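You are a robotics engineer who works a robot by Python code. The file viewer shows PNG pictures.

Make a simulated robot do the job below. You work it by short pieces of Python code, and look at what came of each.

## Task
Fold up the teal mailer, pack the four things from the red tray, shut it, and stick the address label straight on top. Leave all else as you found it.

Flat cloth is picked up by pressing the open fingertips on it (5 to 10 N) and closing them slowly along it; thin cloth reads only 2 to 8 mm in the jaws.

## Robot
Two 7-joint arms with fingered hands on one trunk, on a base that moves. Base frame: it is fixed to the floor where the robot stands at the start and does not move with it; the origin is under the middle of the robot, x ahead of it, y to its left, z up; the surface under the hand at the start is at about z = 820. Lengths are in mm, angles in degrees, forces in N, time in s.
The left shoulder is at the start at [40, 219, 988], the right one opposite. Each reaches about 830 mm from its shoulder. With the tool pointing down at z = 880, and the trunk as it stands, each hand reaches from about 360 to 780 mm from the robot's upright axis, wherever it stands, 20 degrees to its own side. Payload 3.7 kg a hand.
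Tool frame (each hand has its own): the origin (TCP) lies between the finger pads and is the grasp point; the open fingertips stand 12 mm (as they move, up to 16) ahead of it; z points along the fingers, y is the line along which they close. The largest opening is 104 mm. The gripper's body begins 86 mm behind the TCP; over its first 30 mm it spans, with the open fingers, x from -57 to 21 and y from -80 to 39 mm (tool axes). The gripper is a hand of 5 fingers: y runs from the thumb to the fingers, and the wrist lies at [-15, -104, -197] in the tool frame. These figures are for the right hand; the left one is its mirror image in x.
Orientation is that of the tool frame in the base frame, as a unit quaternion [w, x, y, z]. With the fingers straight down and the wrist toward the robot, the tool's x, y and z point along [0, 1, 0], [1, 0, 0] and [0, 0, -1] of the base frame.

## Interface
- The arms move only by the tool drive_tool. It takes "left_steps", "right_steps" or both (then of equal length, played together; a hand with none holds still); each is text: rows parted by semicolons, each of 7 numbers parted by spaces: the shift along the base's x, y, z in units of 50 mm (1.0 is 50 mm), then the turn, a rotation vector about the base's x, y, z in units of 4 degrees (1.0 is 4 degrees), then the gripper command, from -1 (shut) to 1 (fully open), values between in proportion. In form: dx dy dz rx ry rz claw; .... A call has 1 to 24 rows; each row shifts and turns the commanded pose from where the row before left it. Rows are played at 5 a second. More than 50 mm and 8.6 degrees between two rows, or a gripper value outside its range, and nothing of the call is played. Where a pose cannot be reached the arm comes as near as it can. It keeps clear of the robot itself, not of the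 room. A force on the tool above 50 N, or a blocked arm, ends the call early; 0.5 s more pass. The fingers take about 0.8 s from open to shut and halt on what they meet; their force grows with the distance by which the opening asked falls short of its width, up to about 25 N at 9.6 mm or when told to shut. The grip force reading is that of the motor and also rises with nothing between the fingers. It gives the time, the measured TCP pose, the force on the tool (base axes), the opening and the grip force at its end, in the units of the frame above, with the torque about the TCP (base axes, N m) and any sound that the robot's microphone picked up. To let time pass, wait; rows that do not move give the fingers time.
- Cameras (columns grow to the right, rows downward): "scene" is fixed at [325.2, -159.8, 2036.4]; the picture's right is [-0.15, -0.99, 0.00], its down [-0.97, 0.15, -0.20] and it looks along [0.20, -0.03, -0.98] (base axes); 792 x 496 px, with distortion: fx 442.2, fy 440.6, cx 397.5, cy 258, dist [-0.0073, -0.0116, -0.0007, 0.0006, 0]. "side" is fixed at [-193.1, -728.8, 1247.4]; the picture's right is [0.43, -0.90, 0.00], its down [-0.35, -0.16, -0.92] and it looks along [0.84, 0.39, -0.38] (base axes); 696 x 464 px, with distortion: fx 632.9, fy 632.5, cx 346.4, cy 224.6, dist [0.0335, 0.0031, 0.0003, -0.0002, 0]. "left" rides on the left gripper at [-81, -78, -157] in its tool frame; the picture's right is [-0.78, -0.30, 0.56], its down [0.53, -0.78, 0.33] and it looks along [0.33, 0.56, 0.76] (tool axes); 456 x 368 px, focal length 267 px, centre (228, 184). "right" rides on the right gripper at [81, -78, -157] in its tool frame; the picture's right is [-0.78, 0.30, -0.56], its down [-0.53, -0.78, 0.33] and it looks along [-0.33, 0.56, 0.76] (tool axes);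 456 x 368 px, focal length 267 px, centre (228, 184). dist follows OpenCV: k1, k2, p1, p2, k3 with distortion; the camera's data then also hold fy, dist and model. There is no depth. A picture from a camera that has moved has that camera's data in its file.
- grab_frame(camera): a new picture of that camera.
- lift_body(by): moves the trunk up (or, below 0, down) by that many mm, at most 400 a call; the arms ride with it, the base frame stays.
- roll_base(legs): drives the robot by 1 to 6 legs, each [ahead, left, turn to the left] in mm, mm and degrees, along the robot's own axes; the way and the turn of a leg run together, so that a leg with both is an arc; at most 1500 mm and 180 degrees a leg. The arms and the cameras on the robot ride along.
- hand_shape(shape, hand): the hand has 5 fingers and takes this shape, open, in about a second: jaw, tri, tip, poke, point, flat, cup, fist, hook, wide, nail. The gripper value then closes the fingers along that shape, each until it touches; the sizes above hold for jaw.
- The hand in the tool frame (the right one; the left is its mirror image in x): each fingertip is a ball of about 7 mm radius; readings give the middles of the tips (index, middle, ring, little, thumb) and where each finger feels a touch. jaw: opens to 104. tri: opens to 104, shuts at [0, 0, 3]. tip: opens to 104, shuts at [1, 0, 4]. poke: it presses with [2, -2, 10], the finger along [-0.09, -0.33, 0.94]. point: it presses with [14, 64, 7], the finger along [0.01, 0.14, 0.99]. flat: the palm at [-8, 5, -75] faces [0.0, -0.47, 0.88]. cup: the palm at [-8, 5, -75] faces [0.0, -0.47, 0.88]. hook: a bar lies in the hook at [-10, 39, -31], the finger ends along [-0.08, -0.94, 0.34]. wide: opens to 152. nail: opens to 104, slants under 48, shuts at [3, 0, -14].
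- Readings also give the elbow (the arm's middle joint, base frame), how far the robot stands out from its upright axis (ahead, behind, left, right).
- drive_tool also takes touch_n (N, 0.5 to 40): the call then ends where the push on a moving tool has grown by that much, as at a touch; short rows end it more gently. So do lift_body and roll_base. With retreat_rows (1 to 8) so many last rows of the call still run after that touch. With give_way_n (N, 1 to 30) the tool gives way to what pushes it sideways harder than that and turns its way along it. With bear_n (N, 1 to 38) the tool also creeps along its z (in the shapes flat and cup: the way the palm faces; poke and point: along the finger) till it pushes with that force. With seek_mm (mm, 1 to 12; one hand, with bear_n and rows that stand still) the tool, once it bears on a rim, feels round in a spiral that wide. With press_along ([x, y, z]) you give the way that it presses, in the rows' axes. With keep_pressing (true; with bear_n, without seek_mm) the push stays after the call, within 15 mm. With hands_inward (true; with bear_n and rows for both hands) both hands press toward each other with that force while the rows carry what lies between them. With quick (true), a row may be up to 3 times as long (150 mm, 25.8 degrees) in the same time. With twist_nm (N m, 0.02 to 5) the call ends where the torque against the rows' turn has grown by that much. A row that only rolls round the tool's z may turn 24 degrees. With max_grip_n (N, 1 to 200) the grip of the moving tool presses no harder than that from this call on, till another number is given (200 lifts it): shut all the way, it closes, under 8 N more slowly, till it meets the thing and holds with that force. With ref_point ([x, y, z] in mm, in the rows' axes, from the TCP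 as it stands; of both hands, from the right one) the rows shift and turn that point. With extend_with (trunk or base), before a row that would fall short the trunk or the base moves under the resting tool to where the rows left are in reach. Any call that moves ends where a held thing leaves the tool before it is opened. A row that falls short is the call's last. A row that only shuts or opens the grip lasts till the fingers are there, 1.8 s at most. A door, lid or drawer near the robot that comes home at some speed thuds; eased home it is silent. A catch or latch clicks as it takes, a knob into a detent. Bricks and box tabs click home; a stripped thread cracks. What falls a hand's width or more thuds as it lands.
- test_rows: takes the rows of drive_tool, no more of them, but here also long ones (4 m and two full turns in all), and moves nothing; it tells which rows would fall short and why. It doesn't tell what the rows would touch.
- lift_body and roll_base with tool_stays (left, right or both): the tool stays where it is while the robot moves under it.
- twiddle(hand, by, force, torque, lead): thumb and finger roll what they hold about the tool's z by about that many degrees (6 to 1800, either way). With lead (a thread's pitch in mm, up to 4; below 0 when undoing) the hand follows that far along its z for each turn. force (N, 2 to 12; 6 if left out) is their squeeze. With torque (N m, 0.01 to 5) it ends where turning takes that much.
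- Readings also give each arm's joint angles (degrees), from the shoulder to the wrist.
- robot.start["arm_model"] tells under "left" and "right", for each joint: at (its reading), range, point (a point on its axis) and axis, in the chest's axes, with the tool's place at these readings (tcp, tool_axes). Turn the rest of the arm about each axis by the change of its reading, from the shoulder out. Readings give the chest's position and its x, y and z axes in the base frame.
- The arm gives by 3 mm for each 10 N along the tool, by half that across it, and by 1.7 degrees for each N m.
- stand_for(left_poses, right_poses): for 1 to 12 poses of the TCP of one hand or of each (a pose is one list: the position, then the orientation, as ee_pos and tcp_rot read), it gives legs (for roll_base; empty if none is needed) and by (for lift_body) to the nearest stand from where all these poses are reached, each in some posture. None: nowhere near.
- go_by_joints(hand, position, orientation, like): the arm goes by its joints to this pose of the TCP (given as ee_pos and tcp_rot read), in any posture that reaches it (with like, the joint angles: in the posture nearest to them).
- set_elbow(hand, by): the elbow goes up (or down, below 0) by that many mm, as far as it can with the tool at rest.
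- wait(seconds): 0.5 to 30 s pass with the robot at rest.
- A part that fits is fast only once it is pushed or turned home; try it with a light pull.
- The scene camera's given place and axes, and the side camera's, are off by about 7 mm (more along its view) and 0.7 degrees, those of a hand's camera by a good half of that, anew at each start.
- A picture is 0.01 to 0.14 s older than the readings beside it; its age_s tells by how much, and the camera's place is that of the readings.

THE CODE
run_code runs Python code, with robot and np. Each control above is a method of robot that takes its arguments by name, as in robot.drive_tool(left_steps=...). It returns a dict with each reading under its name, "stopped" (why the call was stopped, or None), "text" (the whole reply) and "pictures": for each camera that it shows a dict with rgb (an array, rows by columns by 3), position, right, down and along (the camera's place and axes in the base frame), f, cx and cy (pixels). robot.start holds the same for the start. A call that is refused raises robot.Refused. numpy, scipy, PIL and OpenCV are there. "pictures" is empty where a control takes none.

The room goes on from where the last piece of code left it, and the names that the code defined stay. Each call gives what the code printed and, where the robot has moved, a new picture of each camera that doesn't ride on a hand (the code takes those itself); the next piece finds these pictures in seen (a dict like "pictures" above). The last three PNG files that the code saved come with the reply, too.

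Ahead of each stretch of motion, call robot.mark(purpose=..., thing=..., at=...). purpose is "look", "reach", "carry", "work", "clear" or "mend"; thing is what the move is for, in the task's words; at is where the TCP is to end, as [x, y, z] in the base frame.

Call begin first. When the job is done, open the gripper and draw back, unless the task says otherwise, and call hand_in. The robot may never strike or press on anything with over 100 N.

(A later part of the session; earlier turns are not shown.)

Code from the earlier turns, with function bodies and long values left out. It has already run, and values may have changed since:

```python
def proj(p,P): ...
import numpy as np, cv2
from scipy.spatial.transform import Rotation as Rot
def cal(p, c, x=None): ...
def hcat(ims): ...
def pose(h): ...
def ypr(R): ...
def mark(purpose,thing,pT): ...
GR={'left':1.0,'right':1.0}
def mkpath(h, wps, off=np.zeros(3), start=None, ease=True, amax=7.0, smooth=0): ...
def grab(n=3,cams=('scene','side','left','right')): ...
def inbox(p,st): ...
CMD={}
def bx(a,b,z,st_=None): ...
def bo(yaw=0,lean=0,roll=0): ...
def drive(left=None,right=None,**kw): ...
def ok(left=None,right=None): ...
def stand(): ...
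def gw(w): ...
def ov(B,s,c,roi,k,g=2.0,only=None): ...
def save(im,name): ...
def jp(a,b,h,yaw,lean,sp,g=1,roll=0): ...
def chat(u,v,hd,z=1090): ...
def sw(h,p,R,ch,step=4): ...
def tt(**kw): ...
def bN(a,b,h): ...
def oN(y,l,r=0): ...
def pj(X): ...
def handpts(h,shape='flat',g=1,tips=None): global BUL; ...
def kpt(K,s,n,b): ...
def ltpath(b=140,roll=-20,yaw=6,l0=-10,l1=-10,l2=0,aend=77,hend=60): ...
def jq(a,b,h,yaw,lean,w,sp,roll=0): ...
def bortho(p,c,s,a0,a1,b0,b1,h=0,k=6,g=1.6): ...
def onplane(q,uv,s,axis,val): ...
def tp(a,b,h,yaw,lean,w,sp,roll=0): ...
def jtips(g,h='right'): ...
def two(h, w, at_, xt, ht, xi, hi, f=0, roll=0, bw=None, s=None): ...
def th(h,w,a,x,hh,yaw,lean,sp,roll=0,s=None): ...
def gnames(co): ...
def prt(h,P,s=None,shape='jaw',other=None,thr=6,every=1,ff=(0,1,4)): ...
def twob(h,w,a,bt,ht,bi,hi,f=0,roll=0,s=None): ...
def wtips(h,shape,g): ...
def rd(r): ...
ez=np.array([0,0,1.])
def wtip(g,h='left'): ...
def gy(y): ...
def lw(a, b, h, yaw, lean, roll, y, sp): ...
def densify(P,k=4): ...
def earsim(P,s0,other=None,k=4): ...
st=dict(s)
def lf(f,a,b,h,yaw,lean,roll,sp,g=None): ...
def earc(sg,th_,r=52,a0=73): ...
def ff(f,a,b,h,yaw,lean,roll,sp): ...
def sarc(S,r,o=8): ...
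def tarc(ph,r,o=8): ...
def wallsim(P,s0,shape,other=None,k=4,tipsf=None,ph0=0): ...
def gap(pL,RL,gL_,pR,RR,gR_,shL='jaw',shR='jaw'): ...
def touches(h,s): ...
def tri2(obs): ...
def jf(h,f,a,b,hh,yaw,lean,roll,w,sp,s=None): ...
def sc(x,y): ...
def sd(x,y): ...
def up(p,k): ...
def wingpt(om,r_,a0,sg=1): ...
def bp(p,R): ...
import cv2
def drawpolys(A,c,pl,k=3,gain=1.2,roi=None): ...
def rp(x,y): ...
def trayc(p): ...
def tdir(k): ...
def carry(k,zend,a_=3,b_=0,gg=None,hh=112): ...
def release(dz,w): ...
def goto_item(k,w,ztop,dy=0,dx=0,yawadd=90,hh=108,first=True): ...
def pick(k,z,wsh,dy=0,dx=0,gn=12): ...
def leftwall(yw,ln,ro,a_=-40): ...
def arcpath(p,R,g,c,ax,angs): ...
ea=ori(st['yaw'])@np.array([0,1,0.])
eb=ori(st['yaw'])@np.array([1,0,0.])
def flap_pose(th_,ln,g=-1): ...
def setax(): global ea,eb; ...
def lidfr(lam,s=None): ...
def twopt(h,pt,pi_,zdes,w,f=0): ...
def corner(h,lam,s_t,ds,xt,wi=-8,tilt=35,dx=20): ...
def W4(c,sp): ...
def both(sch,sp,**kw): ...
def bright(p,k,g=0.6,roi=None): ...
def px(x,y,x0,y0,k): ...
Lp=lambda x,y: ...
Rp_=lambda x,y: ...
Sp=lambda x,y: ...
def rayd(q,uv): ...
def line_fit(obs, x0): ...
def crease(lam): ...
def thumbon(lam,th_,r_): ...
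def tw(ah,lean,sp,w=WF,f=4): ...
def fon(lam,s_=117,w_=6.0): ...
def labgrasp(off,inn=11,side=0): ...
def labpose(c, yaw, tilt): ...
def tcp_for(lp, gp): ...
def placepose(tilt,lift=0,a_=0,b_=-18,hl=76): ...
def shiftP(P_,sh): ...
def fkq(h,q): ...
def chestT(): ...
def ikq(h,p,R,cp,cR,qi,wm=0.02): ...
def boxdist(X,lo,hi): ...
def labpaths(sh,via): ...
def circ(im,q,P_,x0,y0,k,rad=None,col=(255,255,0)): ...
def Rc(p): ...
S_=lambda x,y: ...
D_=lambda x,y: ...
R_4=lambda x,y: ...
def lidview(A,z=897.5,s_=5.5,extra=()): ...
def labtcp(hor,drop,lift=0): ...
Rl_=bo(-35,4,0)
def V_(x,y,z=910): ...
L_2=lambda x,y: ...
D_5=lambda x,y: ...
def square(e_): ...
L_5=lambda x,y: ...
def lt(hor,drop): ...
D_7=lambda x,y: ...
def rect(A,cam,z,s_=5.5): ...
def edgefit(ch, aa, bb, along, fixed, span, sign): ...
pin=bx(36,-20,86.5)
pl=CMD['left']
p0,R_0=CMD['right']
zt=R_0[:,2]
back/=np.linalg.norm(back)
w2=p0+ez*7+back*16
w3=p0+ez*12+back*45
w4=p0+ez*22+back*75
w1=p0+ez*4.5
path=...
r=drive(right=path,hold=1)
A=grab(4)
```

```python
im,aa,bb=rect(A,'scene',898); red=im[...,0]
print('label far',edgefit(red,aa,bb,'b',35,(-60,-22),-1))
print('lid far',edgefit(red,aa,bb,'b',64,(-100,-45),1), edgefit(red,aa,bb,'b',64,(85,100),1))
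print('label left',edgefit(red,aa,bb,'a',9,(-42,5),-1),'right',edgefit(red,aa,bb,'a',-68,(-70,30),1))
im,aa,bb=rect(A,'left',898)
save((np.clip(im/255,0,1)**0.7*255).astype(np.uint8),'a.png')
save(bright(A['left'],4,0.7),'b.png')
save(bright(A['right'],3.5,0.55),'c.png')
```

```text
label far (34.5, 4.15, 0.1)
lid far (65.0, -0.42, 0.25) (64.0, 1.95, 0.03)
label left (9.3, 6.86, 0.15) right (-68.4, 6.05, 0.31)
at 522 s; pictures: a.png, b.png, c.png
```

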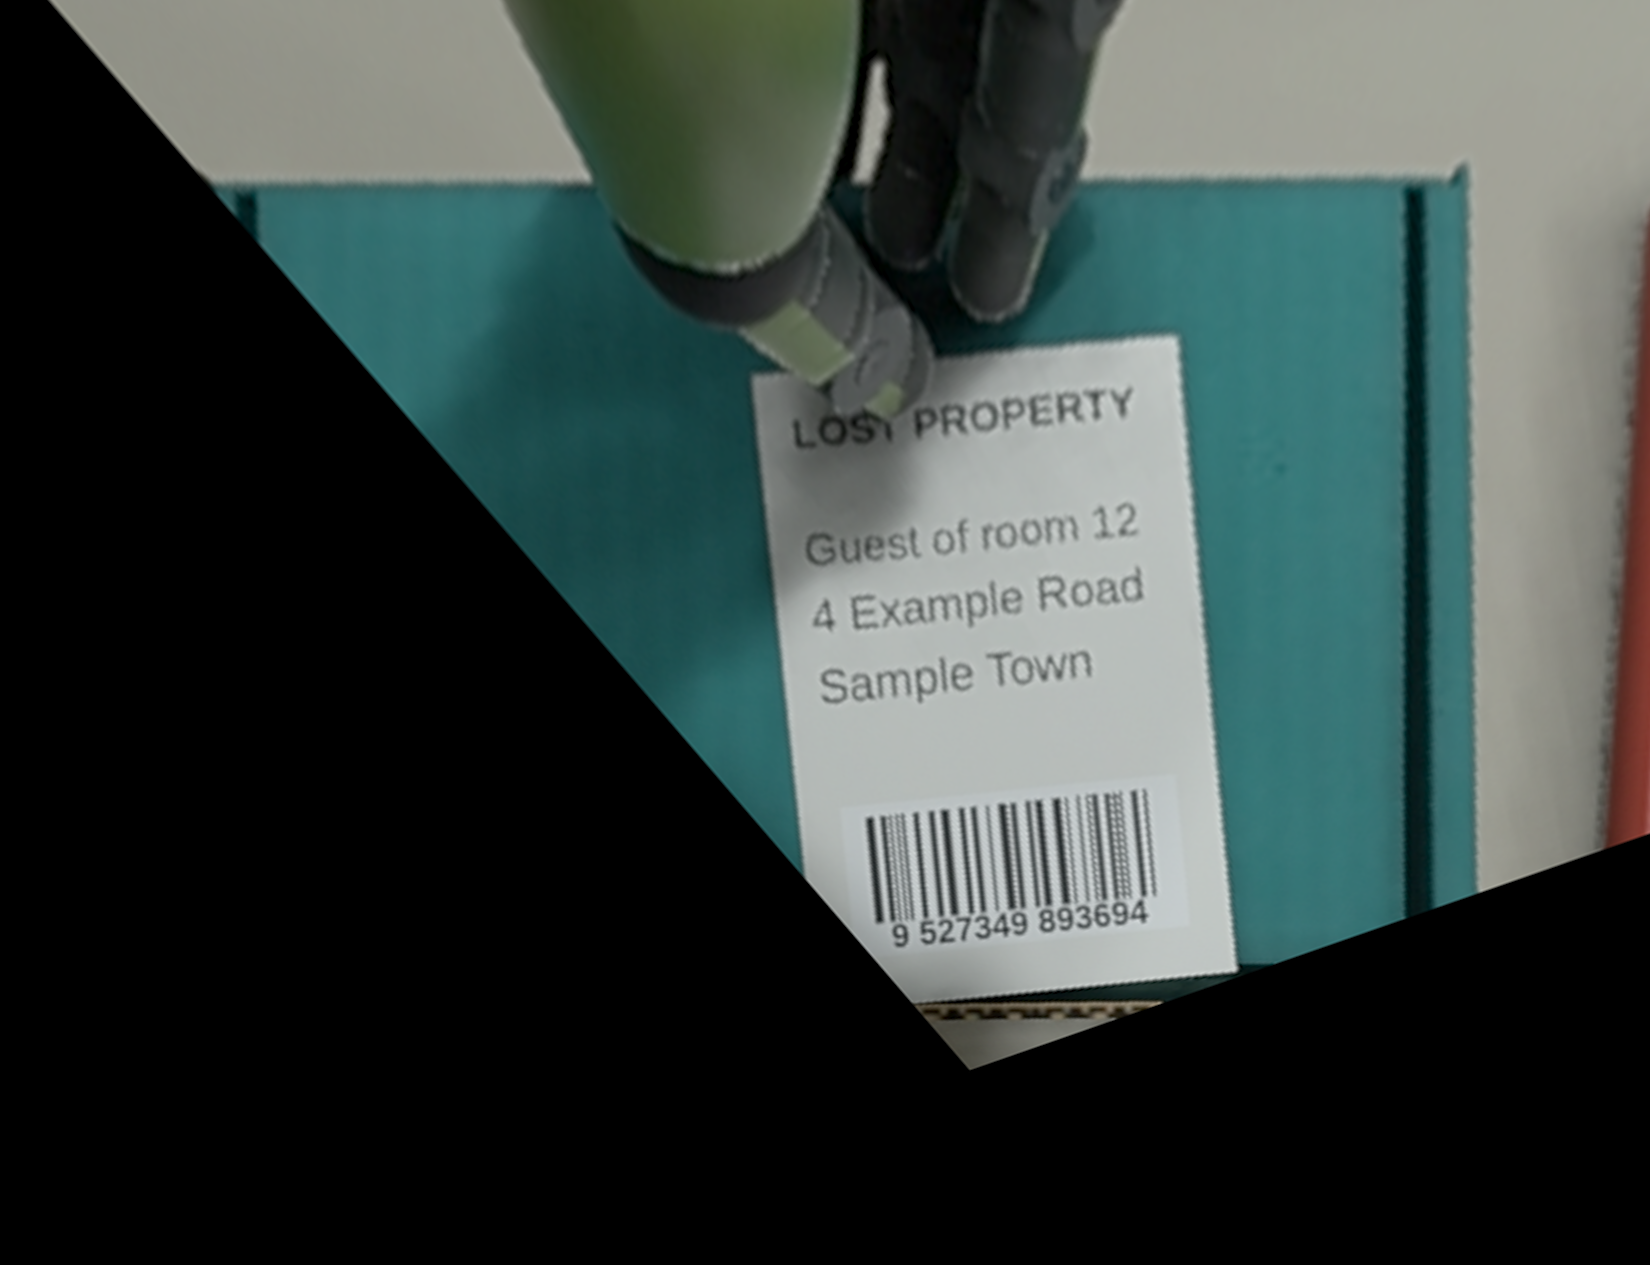

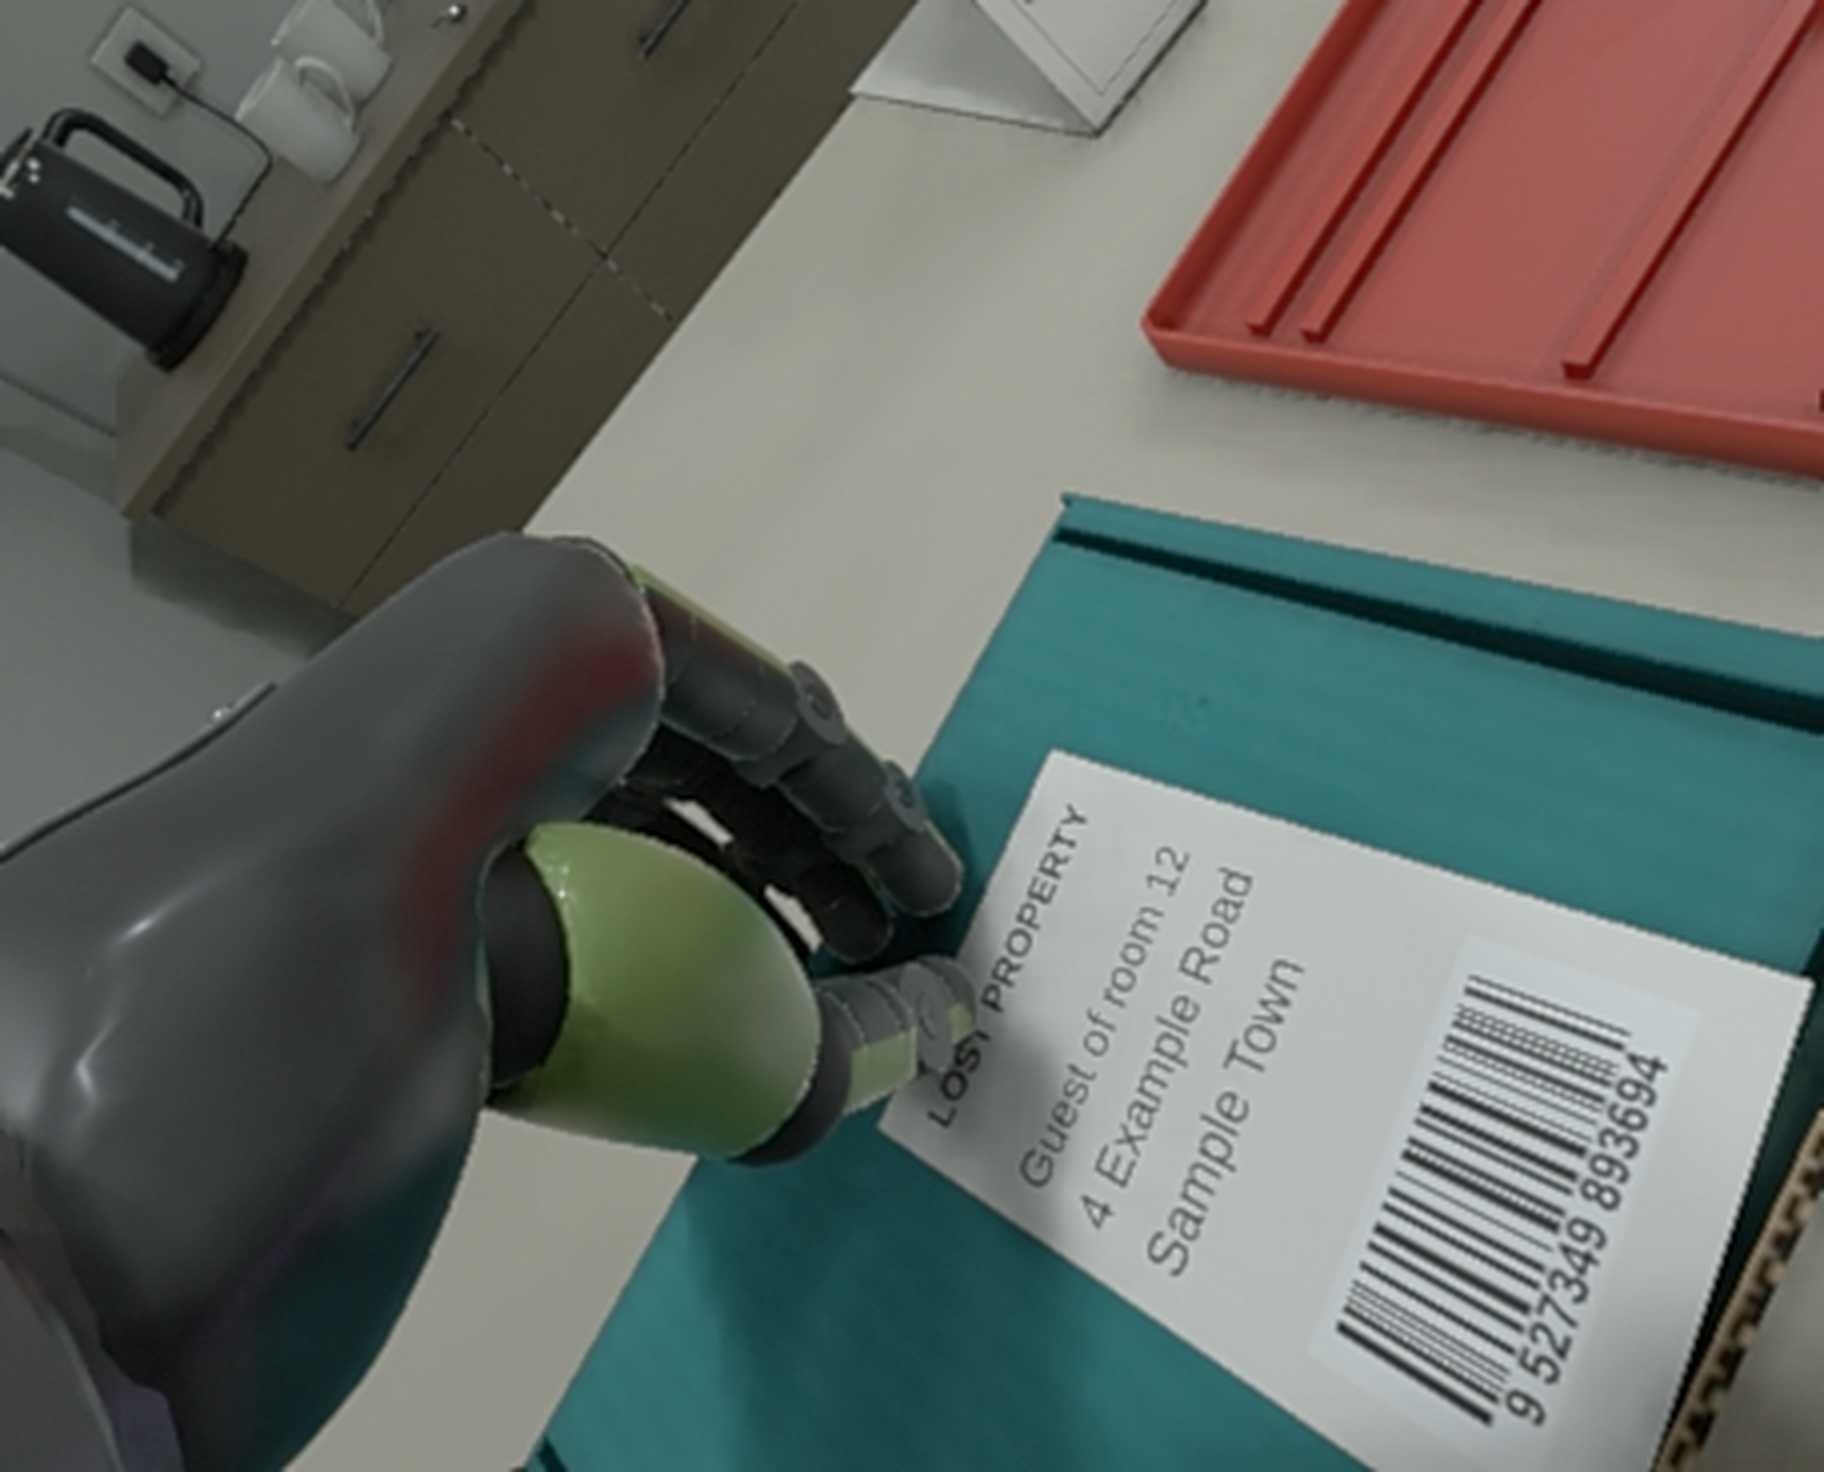

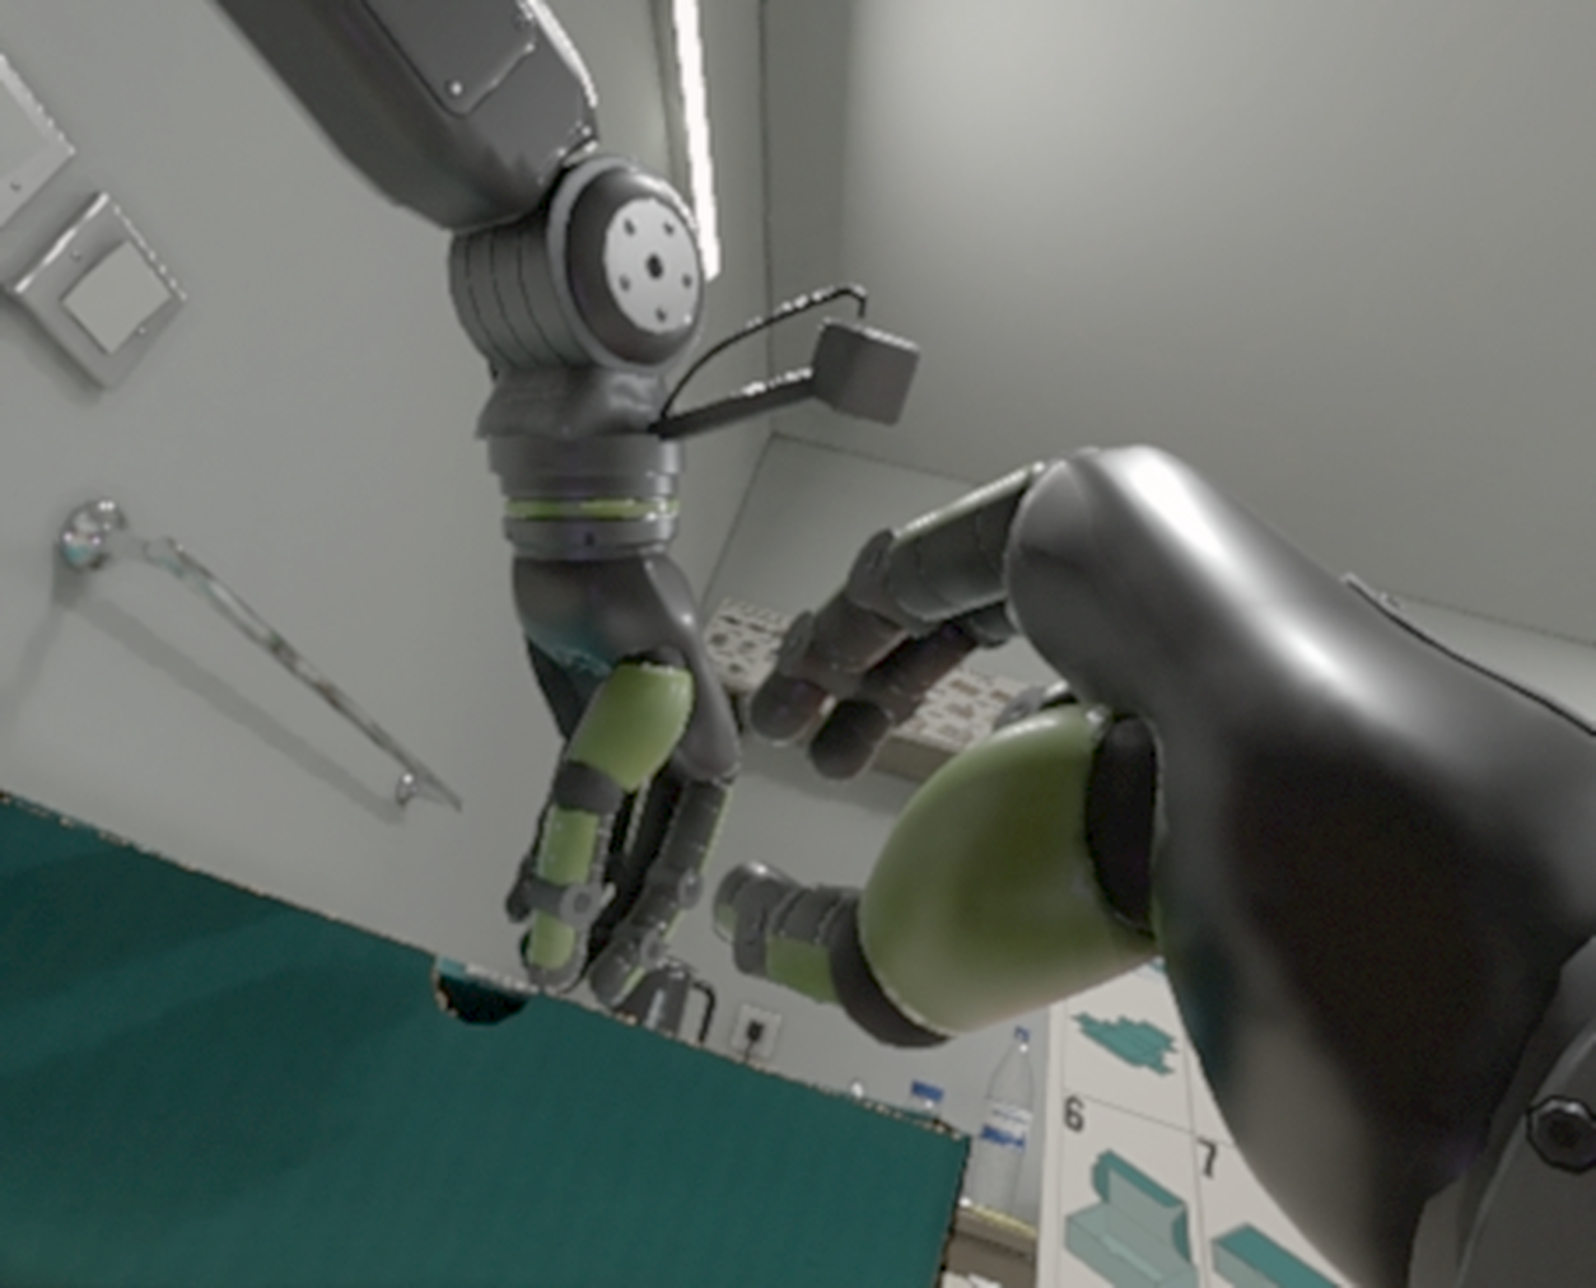

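```python
offT=np.array([-0.2,-11.1,9.0])
pL,RL=pose('left'); c0=pL+RL@offT
Rn=Rot.from_rotvec(ez*np.radians(-2.5)).as_matrix()@RL
path=mkpath('left',[(c0+ea*9+eb*1.5,Rn,2.5)],off=offT,start=(pL,RL),ease=False)
path=[path[0]]*3+path
print(len(path),ok(left=path))
mark('mend','address label',path[-1][0])
r=drive(left=path,hold=2,bear_n=2.5,press_along=[0,0,-1]); rd(r); print(r.get('left_mean force'),inbox(pose('left')[0],st)[0])
A=grab(4)
im,aa,bb=rect(A,'left',898)
save((np.clip(im/255,0,1)**0.7*255).astype(np.uint8),'a.png')
save(lidview(A,z=898),'b.png')
```

```text
8 True
t=524.4  {'left_mean force': [-1.08, 0.28, 2.85], 'left_touch': [None, None, None, None, [-2.3, -15.4, 12.0]], 'right_mean force': [0.01, -0.04, -0.49], "left joints allow a turn about the tool's z of": [30.0, -80.0]}
  l p [576.8 304.  909.6] ypr [-24.8   4.   -0.1] F [-1.3 -1.4  2.3] w 9.1 g 0.0 elb [ 207.  481. 1110.] q [95, 15, -98, 53, 96, -47, 3]
left F(T) [-1.3 -1.4  2.3] tq [0.03, 0.03, 0.03] tips [[-6.1, 10.5, 3.5], [11.1, 10.1, 3.0], [28.4, 10.8, 0.5], [43.3, 13.0, -12.2], [0.0, -13.0, 2.8]] touch [None, None, None, None, [-2.3, -15.4, 12.0]]
right F(T) [-0.1 -0.4  0.2] tq [0.01, 0.0, 0.02] tips [[9.4, 18.4, 4.7], [-7.8, 18.3, 3.8], [-25.1, -6.4, -55.1], [-35.5, -8.5, -61.4], [0.0, -20.5, 3.0]] touch None
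[] None
[-1.08, 0.28, 2.85] [ 44.3 -18.4  87.6]
at 524 s; pictures: scene, side, a.png, b.png
```

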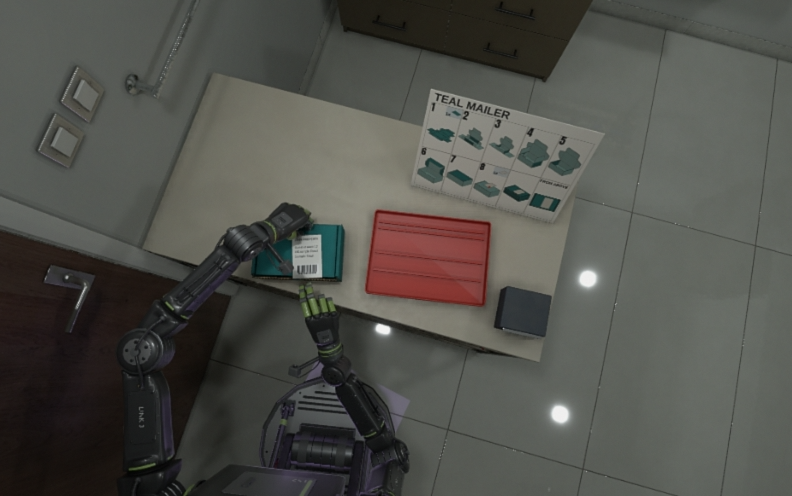

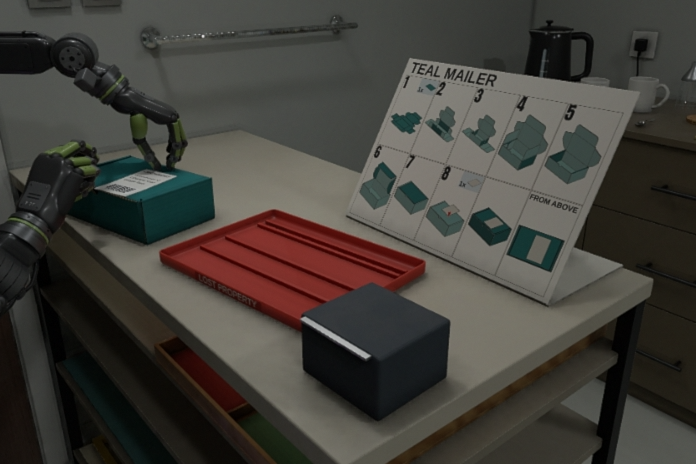

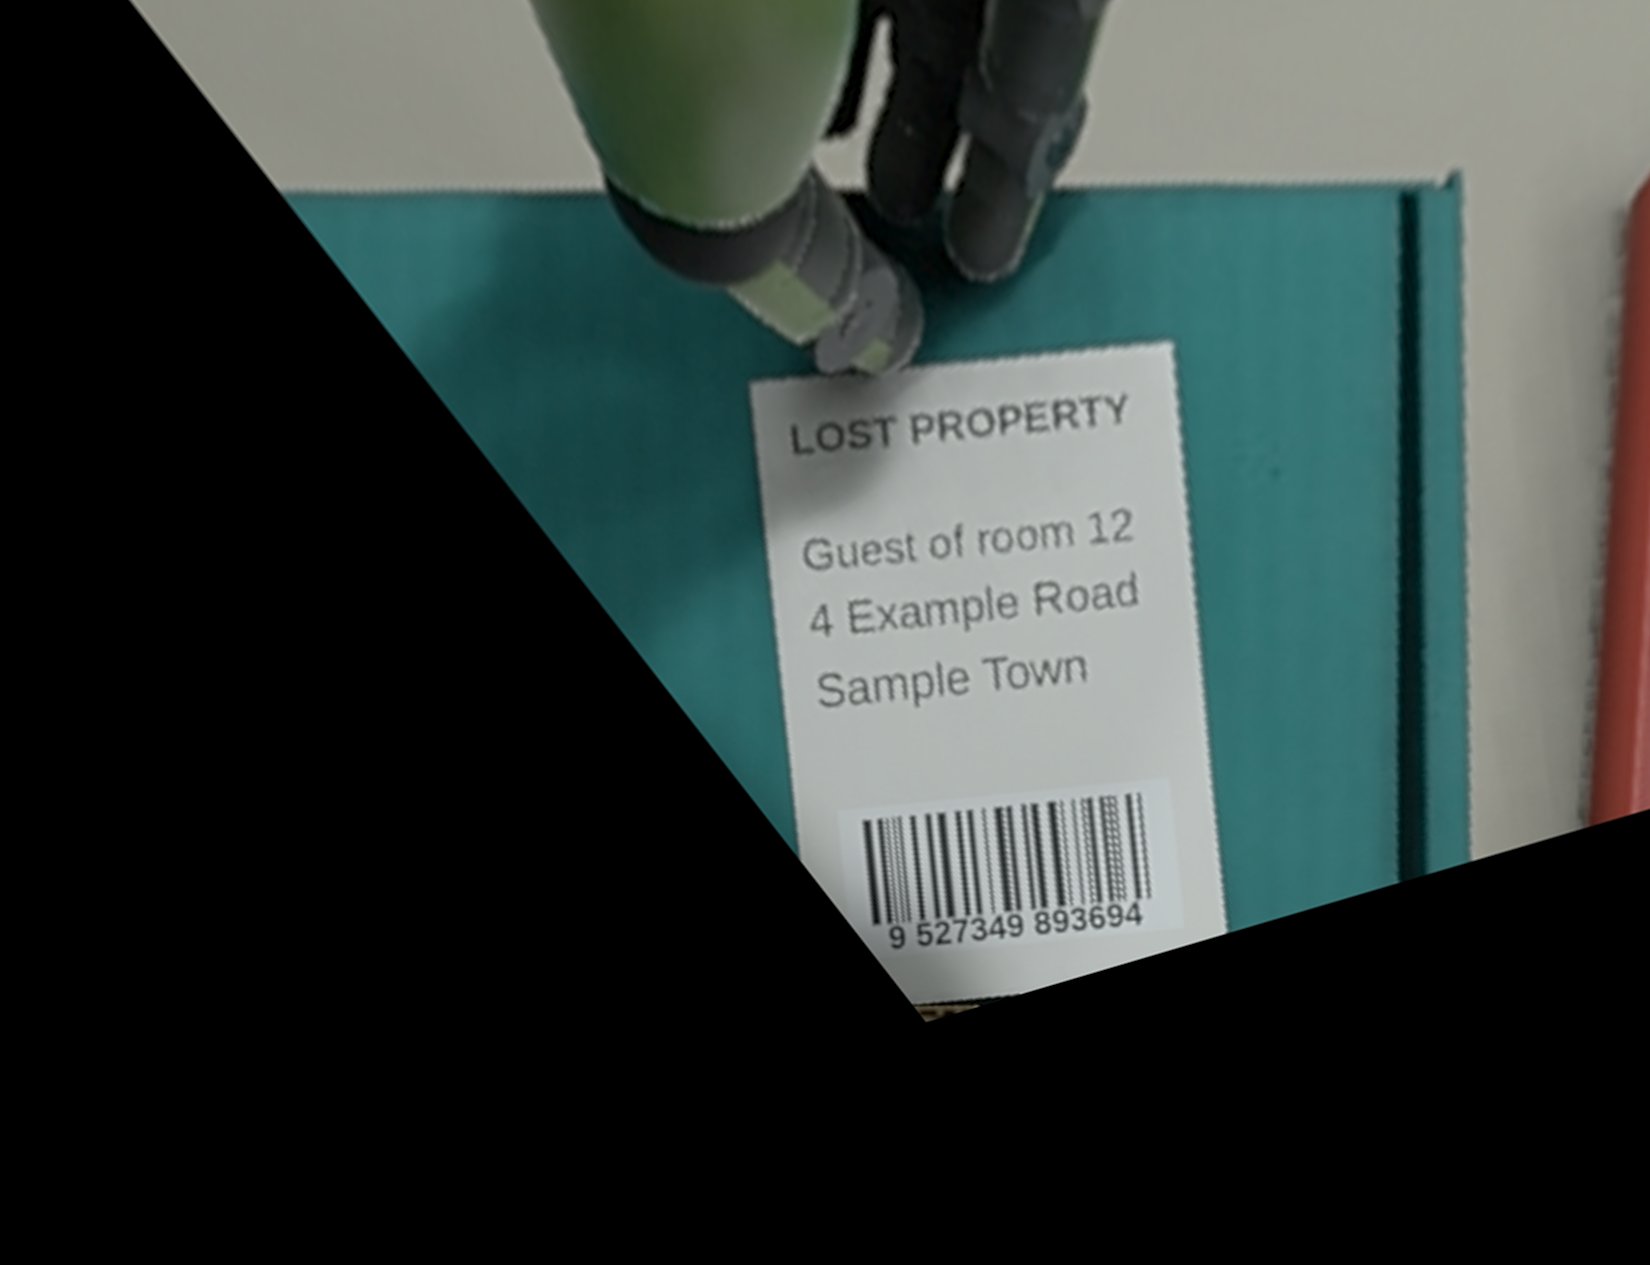

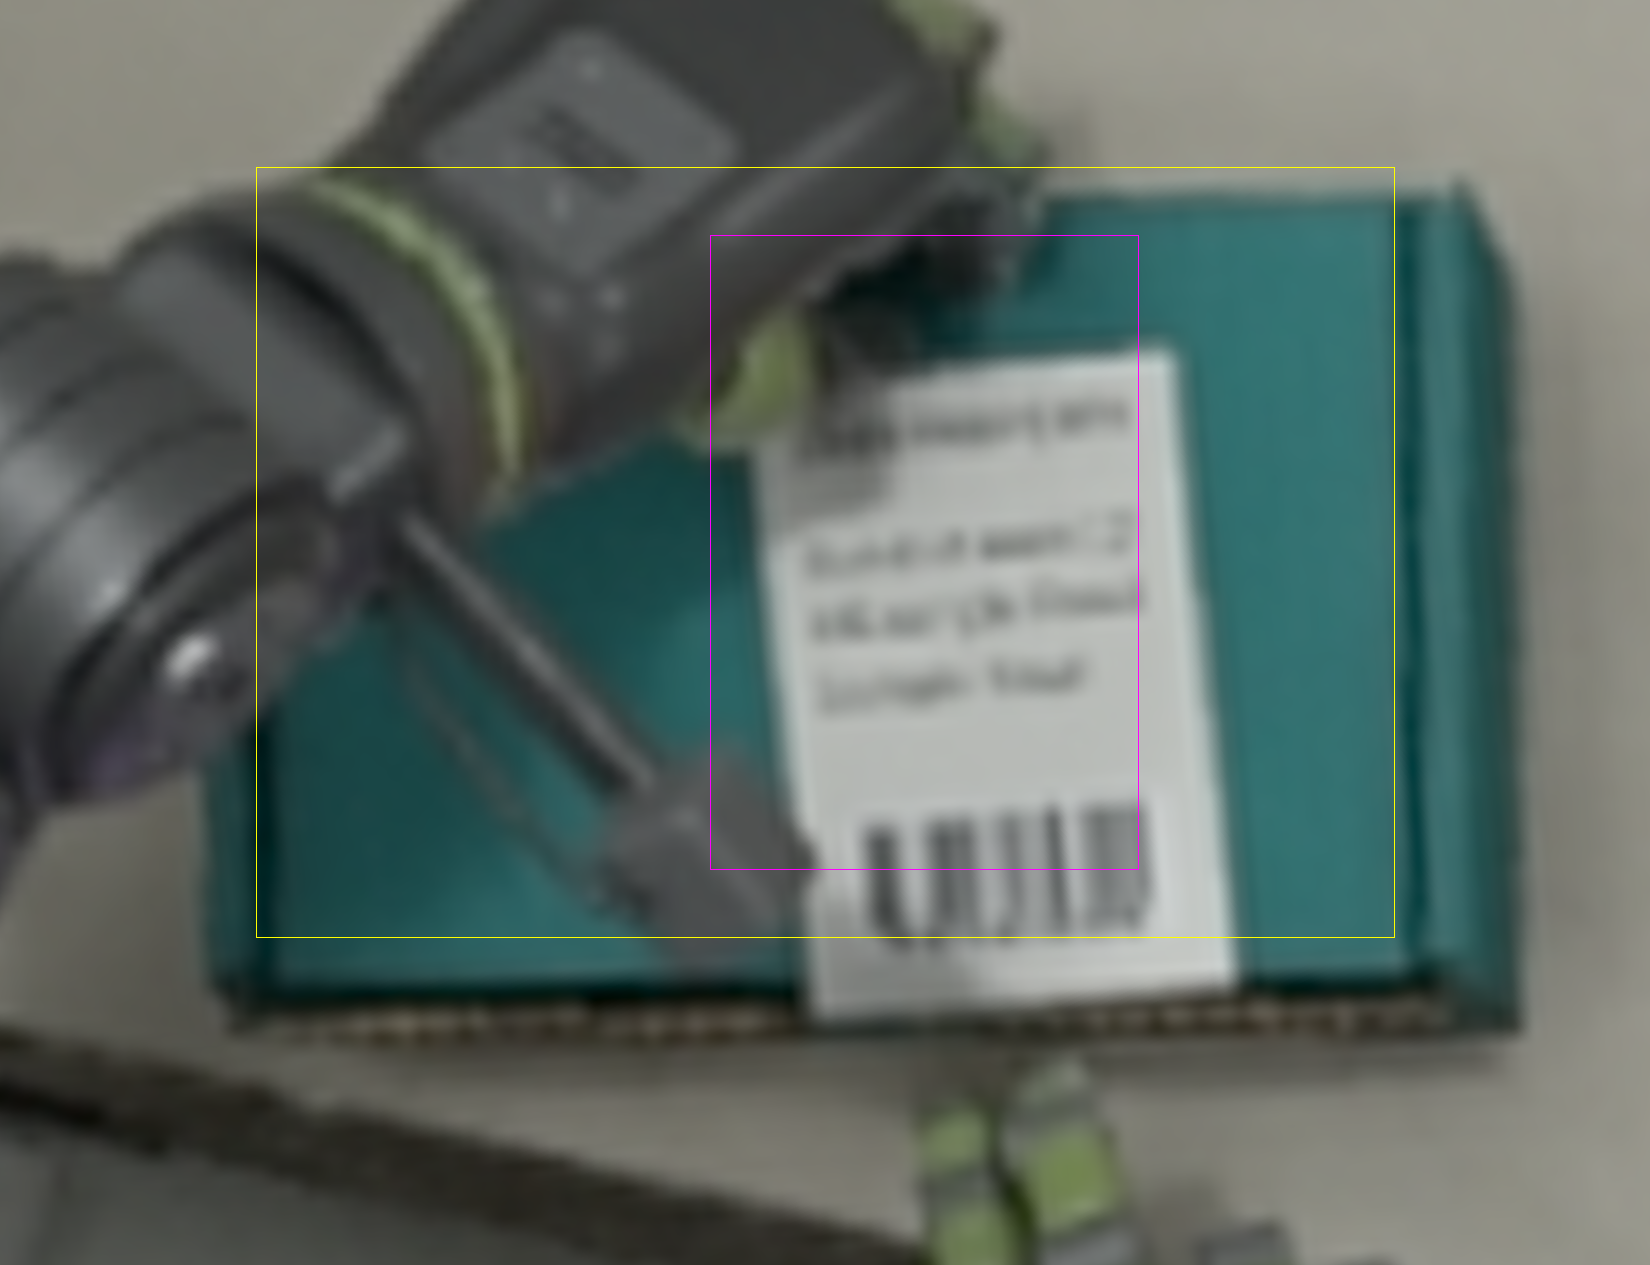

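```python
A=grab(8)
im,aa,bb=rect(A,'scene',898); red=im[...,0]
print('label far',edgefit(red,aa,bb,'b',35,(-60,-22),-1))
print('lid far',edgefit(red,aa,bb,'b',64,(-100,-45),1))
print('label left',edgefit(red,aa,bb,'a',9,(-42,5),-1),'right',edgefit(red,aa,bb,'a',-68,(-70,30),1))
print('label near',edgefit(red,aa,bb,'b',-82,(-70,-25),1))
save(bright(A['right'],16,0.45,roi=(110,255,180,305)),'a.png')
# front wall plane view from right camera
def wallview(A,cam,a0,s_=14,b0=45,b1=-45,h0=100,h1=45,g=0.45):
    q=cal(A[cam],cam); hh=np.arange(h0,h1,-1/s_); bb=np.arange(b0,b1,-1/s_)
    X=bx(a0,0,0)[None,None]+hh[:,None,None]*ez+bb[None,:,None]*eb
    uv=proj(q,X).astype(np.float32); im=cv2.remap(np.clip(A[cam]['rgb'],0,255).astype(np.float32),uv[...,0],uv[...,1],cv2.INTER_CUBIC)
    im=(np.clip(im/255,0,1)**g*255).astype(np.uint8).copy()
    for b in range(int(np.ceil(b1/10))*10,b0,10): cv2.line(im,(int((b0-b)*s_),0),(int((b0-b)*s_),12),(255,255,0),1); cv2.putText(im,str(b),(int((b0-b)*s_)+2,26),0,0.5,(255,255,0))
    for h in range(int(np.ceil(h1/5))*5,h0,5): cv2.line(im,(0,int((h0-h)*s_)),(12,int((h0-h)*s_)),(255,255,0),1); cv2.putText(im,str(h),(14,int((h0-h)*s_)+4),0,0.5,(255,255,0))
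    return im
save(wallview(A,'right',-88.5),'b.png')
save(bright(A['side'],16,0.6,roi=(85,160,195,215)),'c.png')
print(inbox(pose('right')[0]+pose('right')[1]@np.array([81,-78,-157]),st)[0])
```

```text
label far (34.4, 3.95, 0.1)
lid far (65.1, -0.51, 0.28)
label left (9.3, 7.14, 0.16) right (-68.5, 6.12, 0.35)
label near (-81.1, 5.0, 0.15)
[-304.1  -24.8   72.1]
at 524 s; pictures: a.png, b.png, c.png
```

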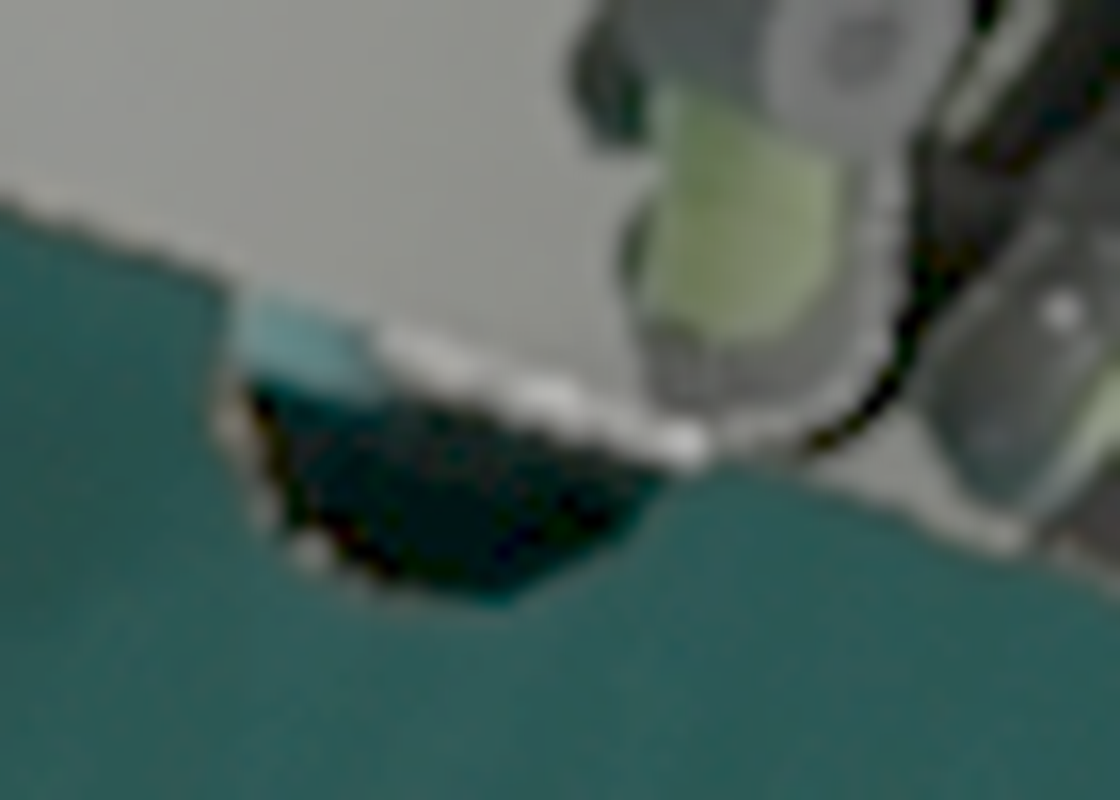

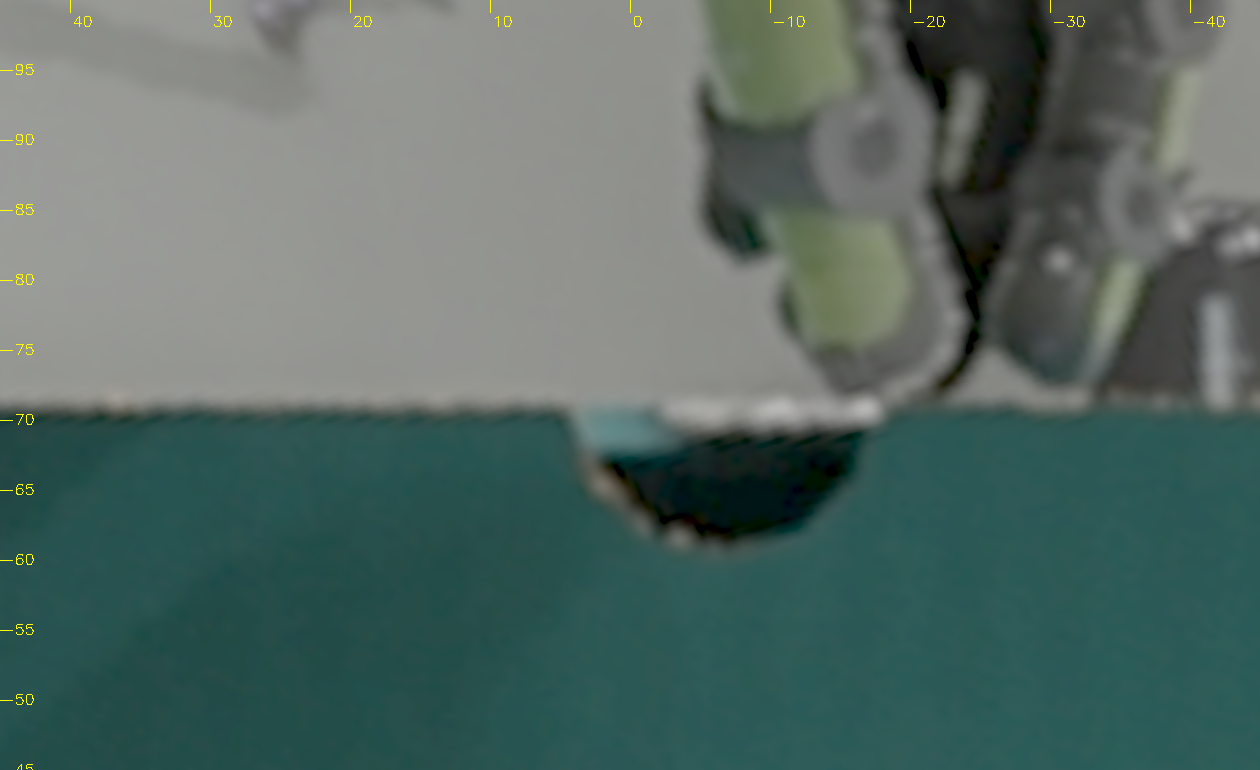

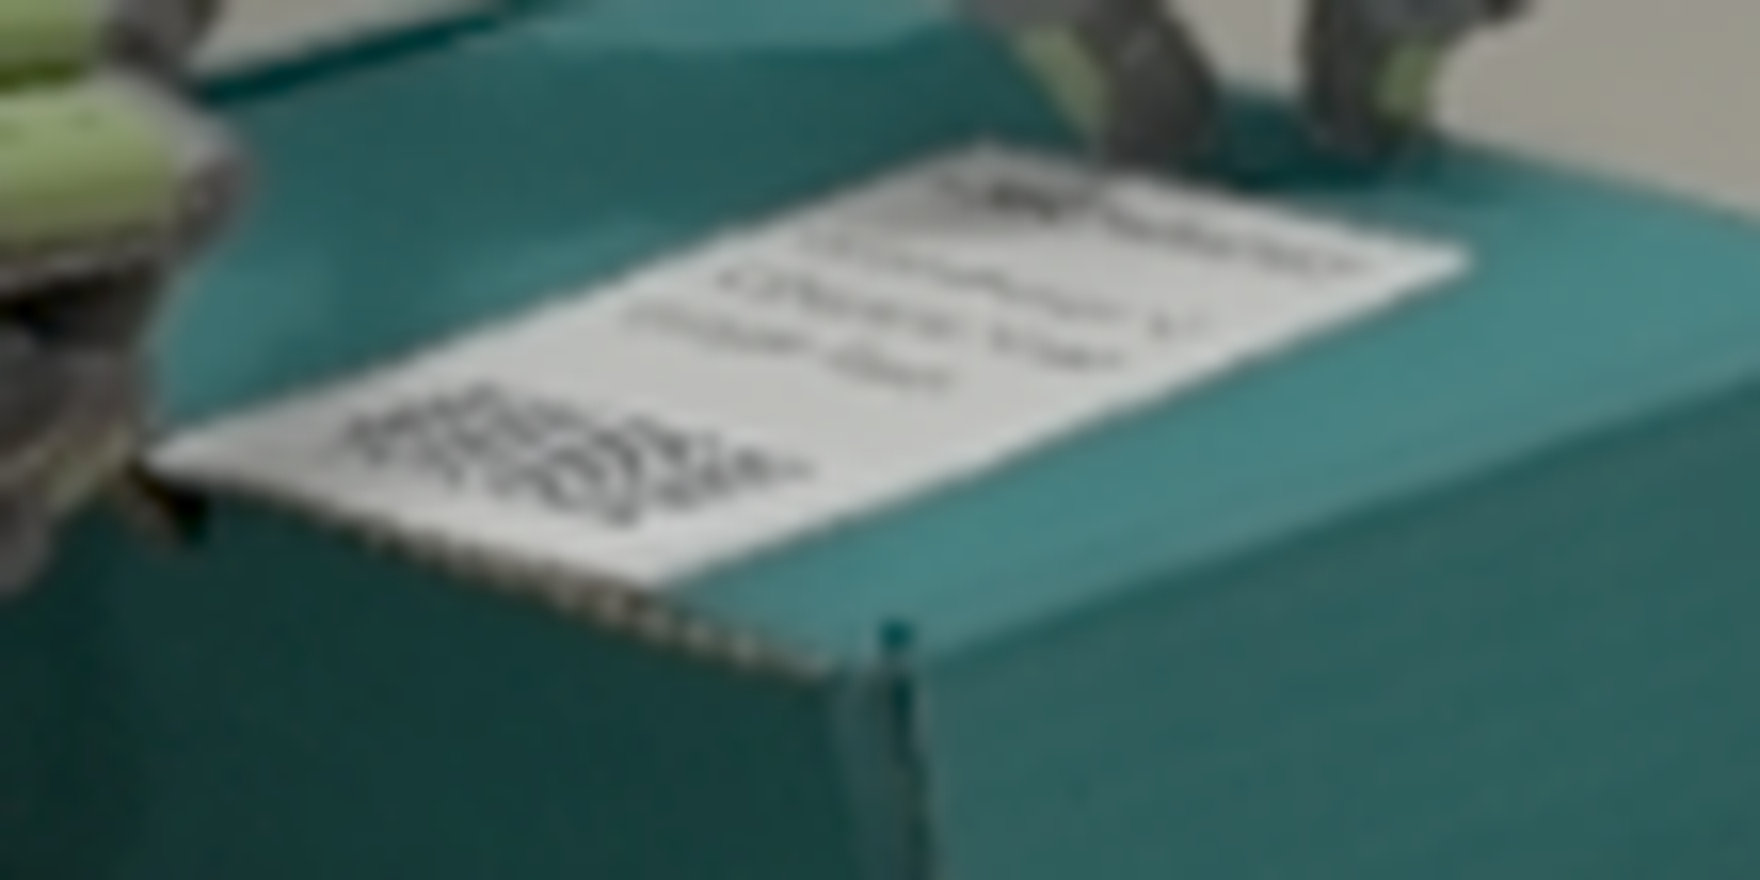

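```python
d_=-6.8*ea-1.7*eb
st['u']+=d_[0]; st['v']+=d_[1]; st['yaw']+=0.3; setax(); print(st['u'],st['v'],st['yaw'],ea)
CMD['left']=pose('left'); pL,RL=CMD['left']; print(inbox(pL,st)[0],ypr(RL))
Rh=bo(-35,4,0)
holdp=bx(-8,62,87)
pathL=mkpath('left',[(pL+ez*12,RL,8),(bx(25,20,106),Rh,25),(bx(-5,58,102),Rh,20),(bx(-8,62,91),Rh,8)],start=CMD['left'],smooth=0.8)
pR,RR_=CMD['right']
thR=np.array([0.0,-20.5,3.0]); nailR=thR+np.array([0,-4.2,9.6])
tgt=bx(-97,-4,73.5)-RR_@nailR
print('TCP',inbox(tgt,st)[0],'now',inbox(pR,st)[0],'nail now',inbox(pR+RR_@nailR,st)[0])
pathR=mkpath('right',[(tgt,RR_,8)],start=CMD['right'])
print(len(pathL),len(pathR),ok(left=pathL),ok(right=pathR))
for da in (0,15,30):
    print(da,gap(holdp,Rh,GR['left'],tgt+ea*da+ez*da,RR_,GR['right']))
print(tt(left=pathL) if False else '')
```

```text
523.2779654743086 308.96113953649285 13.15 [1.  0.2 0. ]
[ 51.  -17.   87.6] [-24.8   4.   -0.1]
TCP [-104.9   -9.1   99.6] now [-112.8  -48.   121.5] nail now [-104.9  -42.9   95.4]
10 8 True True
0 thumb4-idx0:86
15 thumb5-idx0:73
30 thumb5-idx0:63

at 524 s; pictures: scene, side
```

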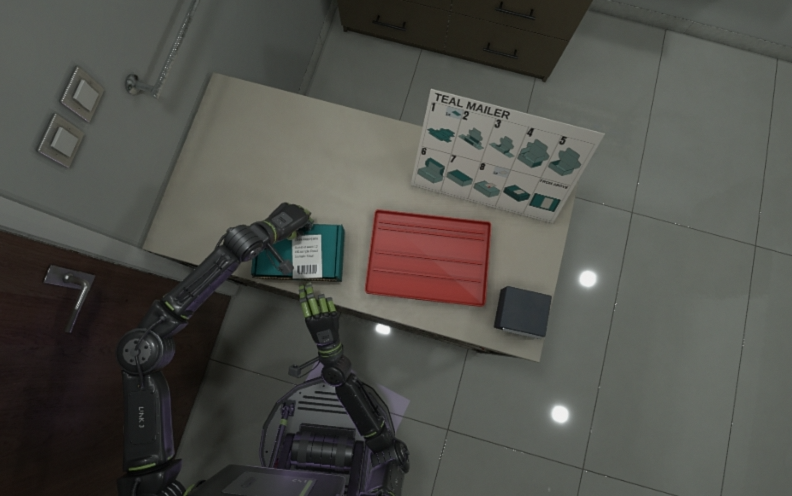

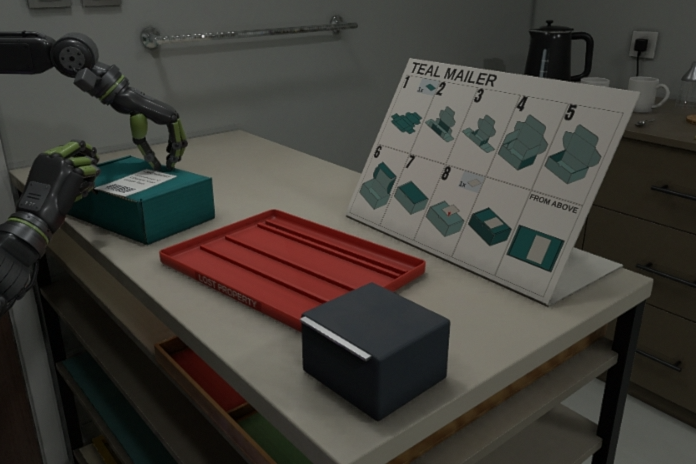

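```python
tgt=bx(-97,-2,73.5)-RR_@nailR
pathR=mkpath('right',[(tgt,RR_,8)],start=CMD['right'])
mark('mend','address label',tgt)
r=drive(left=pathL,right=pathR); rd(r)
print(inbox(pose('left')[0],st)[0])
pl=CMD['left']
r=drive(left=[(pl[0],pl[1],GR['left'])]*2,hold=5,bear_n=7,press_along=[0,0,-1],keep_pressing=True); rd(r)
print(inbox(pose('left')[0],st)[0])
A=grab(6)
save(lidview(A,z=897),'a.png')
save(bright(A['left'],4,0.6),'b.png')
save(bright(A['right'],8,0.45,roi=(110,170,300,310)),'c.png')
```

```text
t=527.2  {"left joints allow a turn about the tool's z of": [70.0, -130.0], "right joints allow a turn about the tool's z of": [20.0, -310.0]}
  l p [500.9 366.3 913.4] ypr [-21.8   4.   -0.1] F [0.1 0.  0.2] w 8.2 g 0.0 elb [ 145.  573. 1130.] q [101, 35, -103, 82, 88, -45, 18]
  r p [424.5 277.8 921.3] ypr [ 0.1 80.9 32.2] F [-0.2  0.5 -0.8] w 24.9 g 0.0 elb [ 67. -61. 776.] q [12, 4, -39, 101, 67, 23, -60]
left F(T) [0.1 0.  0.2] tq [-0.02, 0.01, -0.01] tips [[-6.1, 10.5, 3.5], [11.1, 10.1, 3.0], [28.4, 10.8, 0.5], [43.3, 13.0, -12.2], [0.1, -11.1, 2.0]] touch None
right F(T) [-0.2  0.5 -0.8] tq [-0.01, 0.01, -0.04] tips [[9.4, 18.4, 4.7], [-7.8, 18.3, 3.8], [-25.1, -6.4, -55.1], [-35.5, -8.5, -61.4], [0.0, -20.5, 3.0]] touch None
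[] None
[-8.8 60.9 91.4]
t=528.6  {'left_mean force': [-0.45, 0.64, 4.23], 'left_still pressing with': 7, 'left_touch': [None, None, None, None, [-3.0, -14.3, 11.9]], 'right_mean force': [0.14, -0.1, 0.07], "left joints allow a turn about the tool's z of": [70.0, -130.0]}
  l p [500.8 366.9 908.7] ypr [-21.8   4.3  -0.1] F [-1.8  0.9  9.6] w 6.7 g 0.0 elb [ 146.  576. 1123.] q [100, 35, -103, 81, 87, -44, 18]
left F(T) [-1.8  0.9  9.6] tq [0.08, 0.1, -0.01] tips [[-6.1, 10.5, 3.5], [11.1, 10.1, 3.0], [28.4, 10.8, 0.5], [43.3, 13.0, -12.2], [0.1, -11.1, 2.0]] touch [None, None, None, None, [-3.0, -14.3, 11.9]]
right F(T) [ 1.2 -0.4  0. ] tq [0.01, 0.01, 0.0] tips [[9.4, 18.4, 4.7], [-7.8, 18.3, 3.8], [-25.1, -6.4, -55.1], [-35.5, -8.5, -61.4], [0.0, -20.5, 3.0]] touch None
[] None
[-8.7 61.5 86.7]
at 529 s; pictures: scene, side, a.png, b.png, c.png
```

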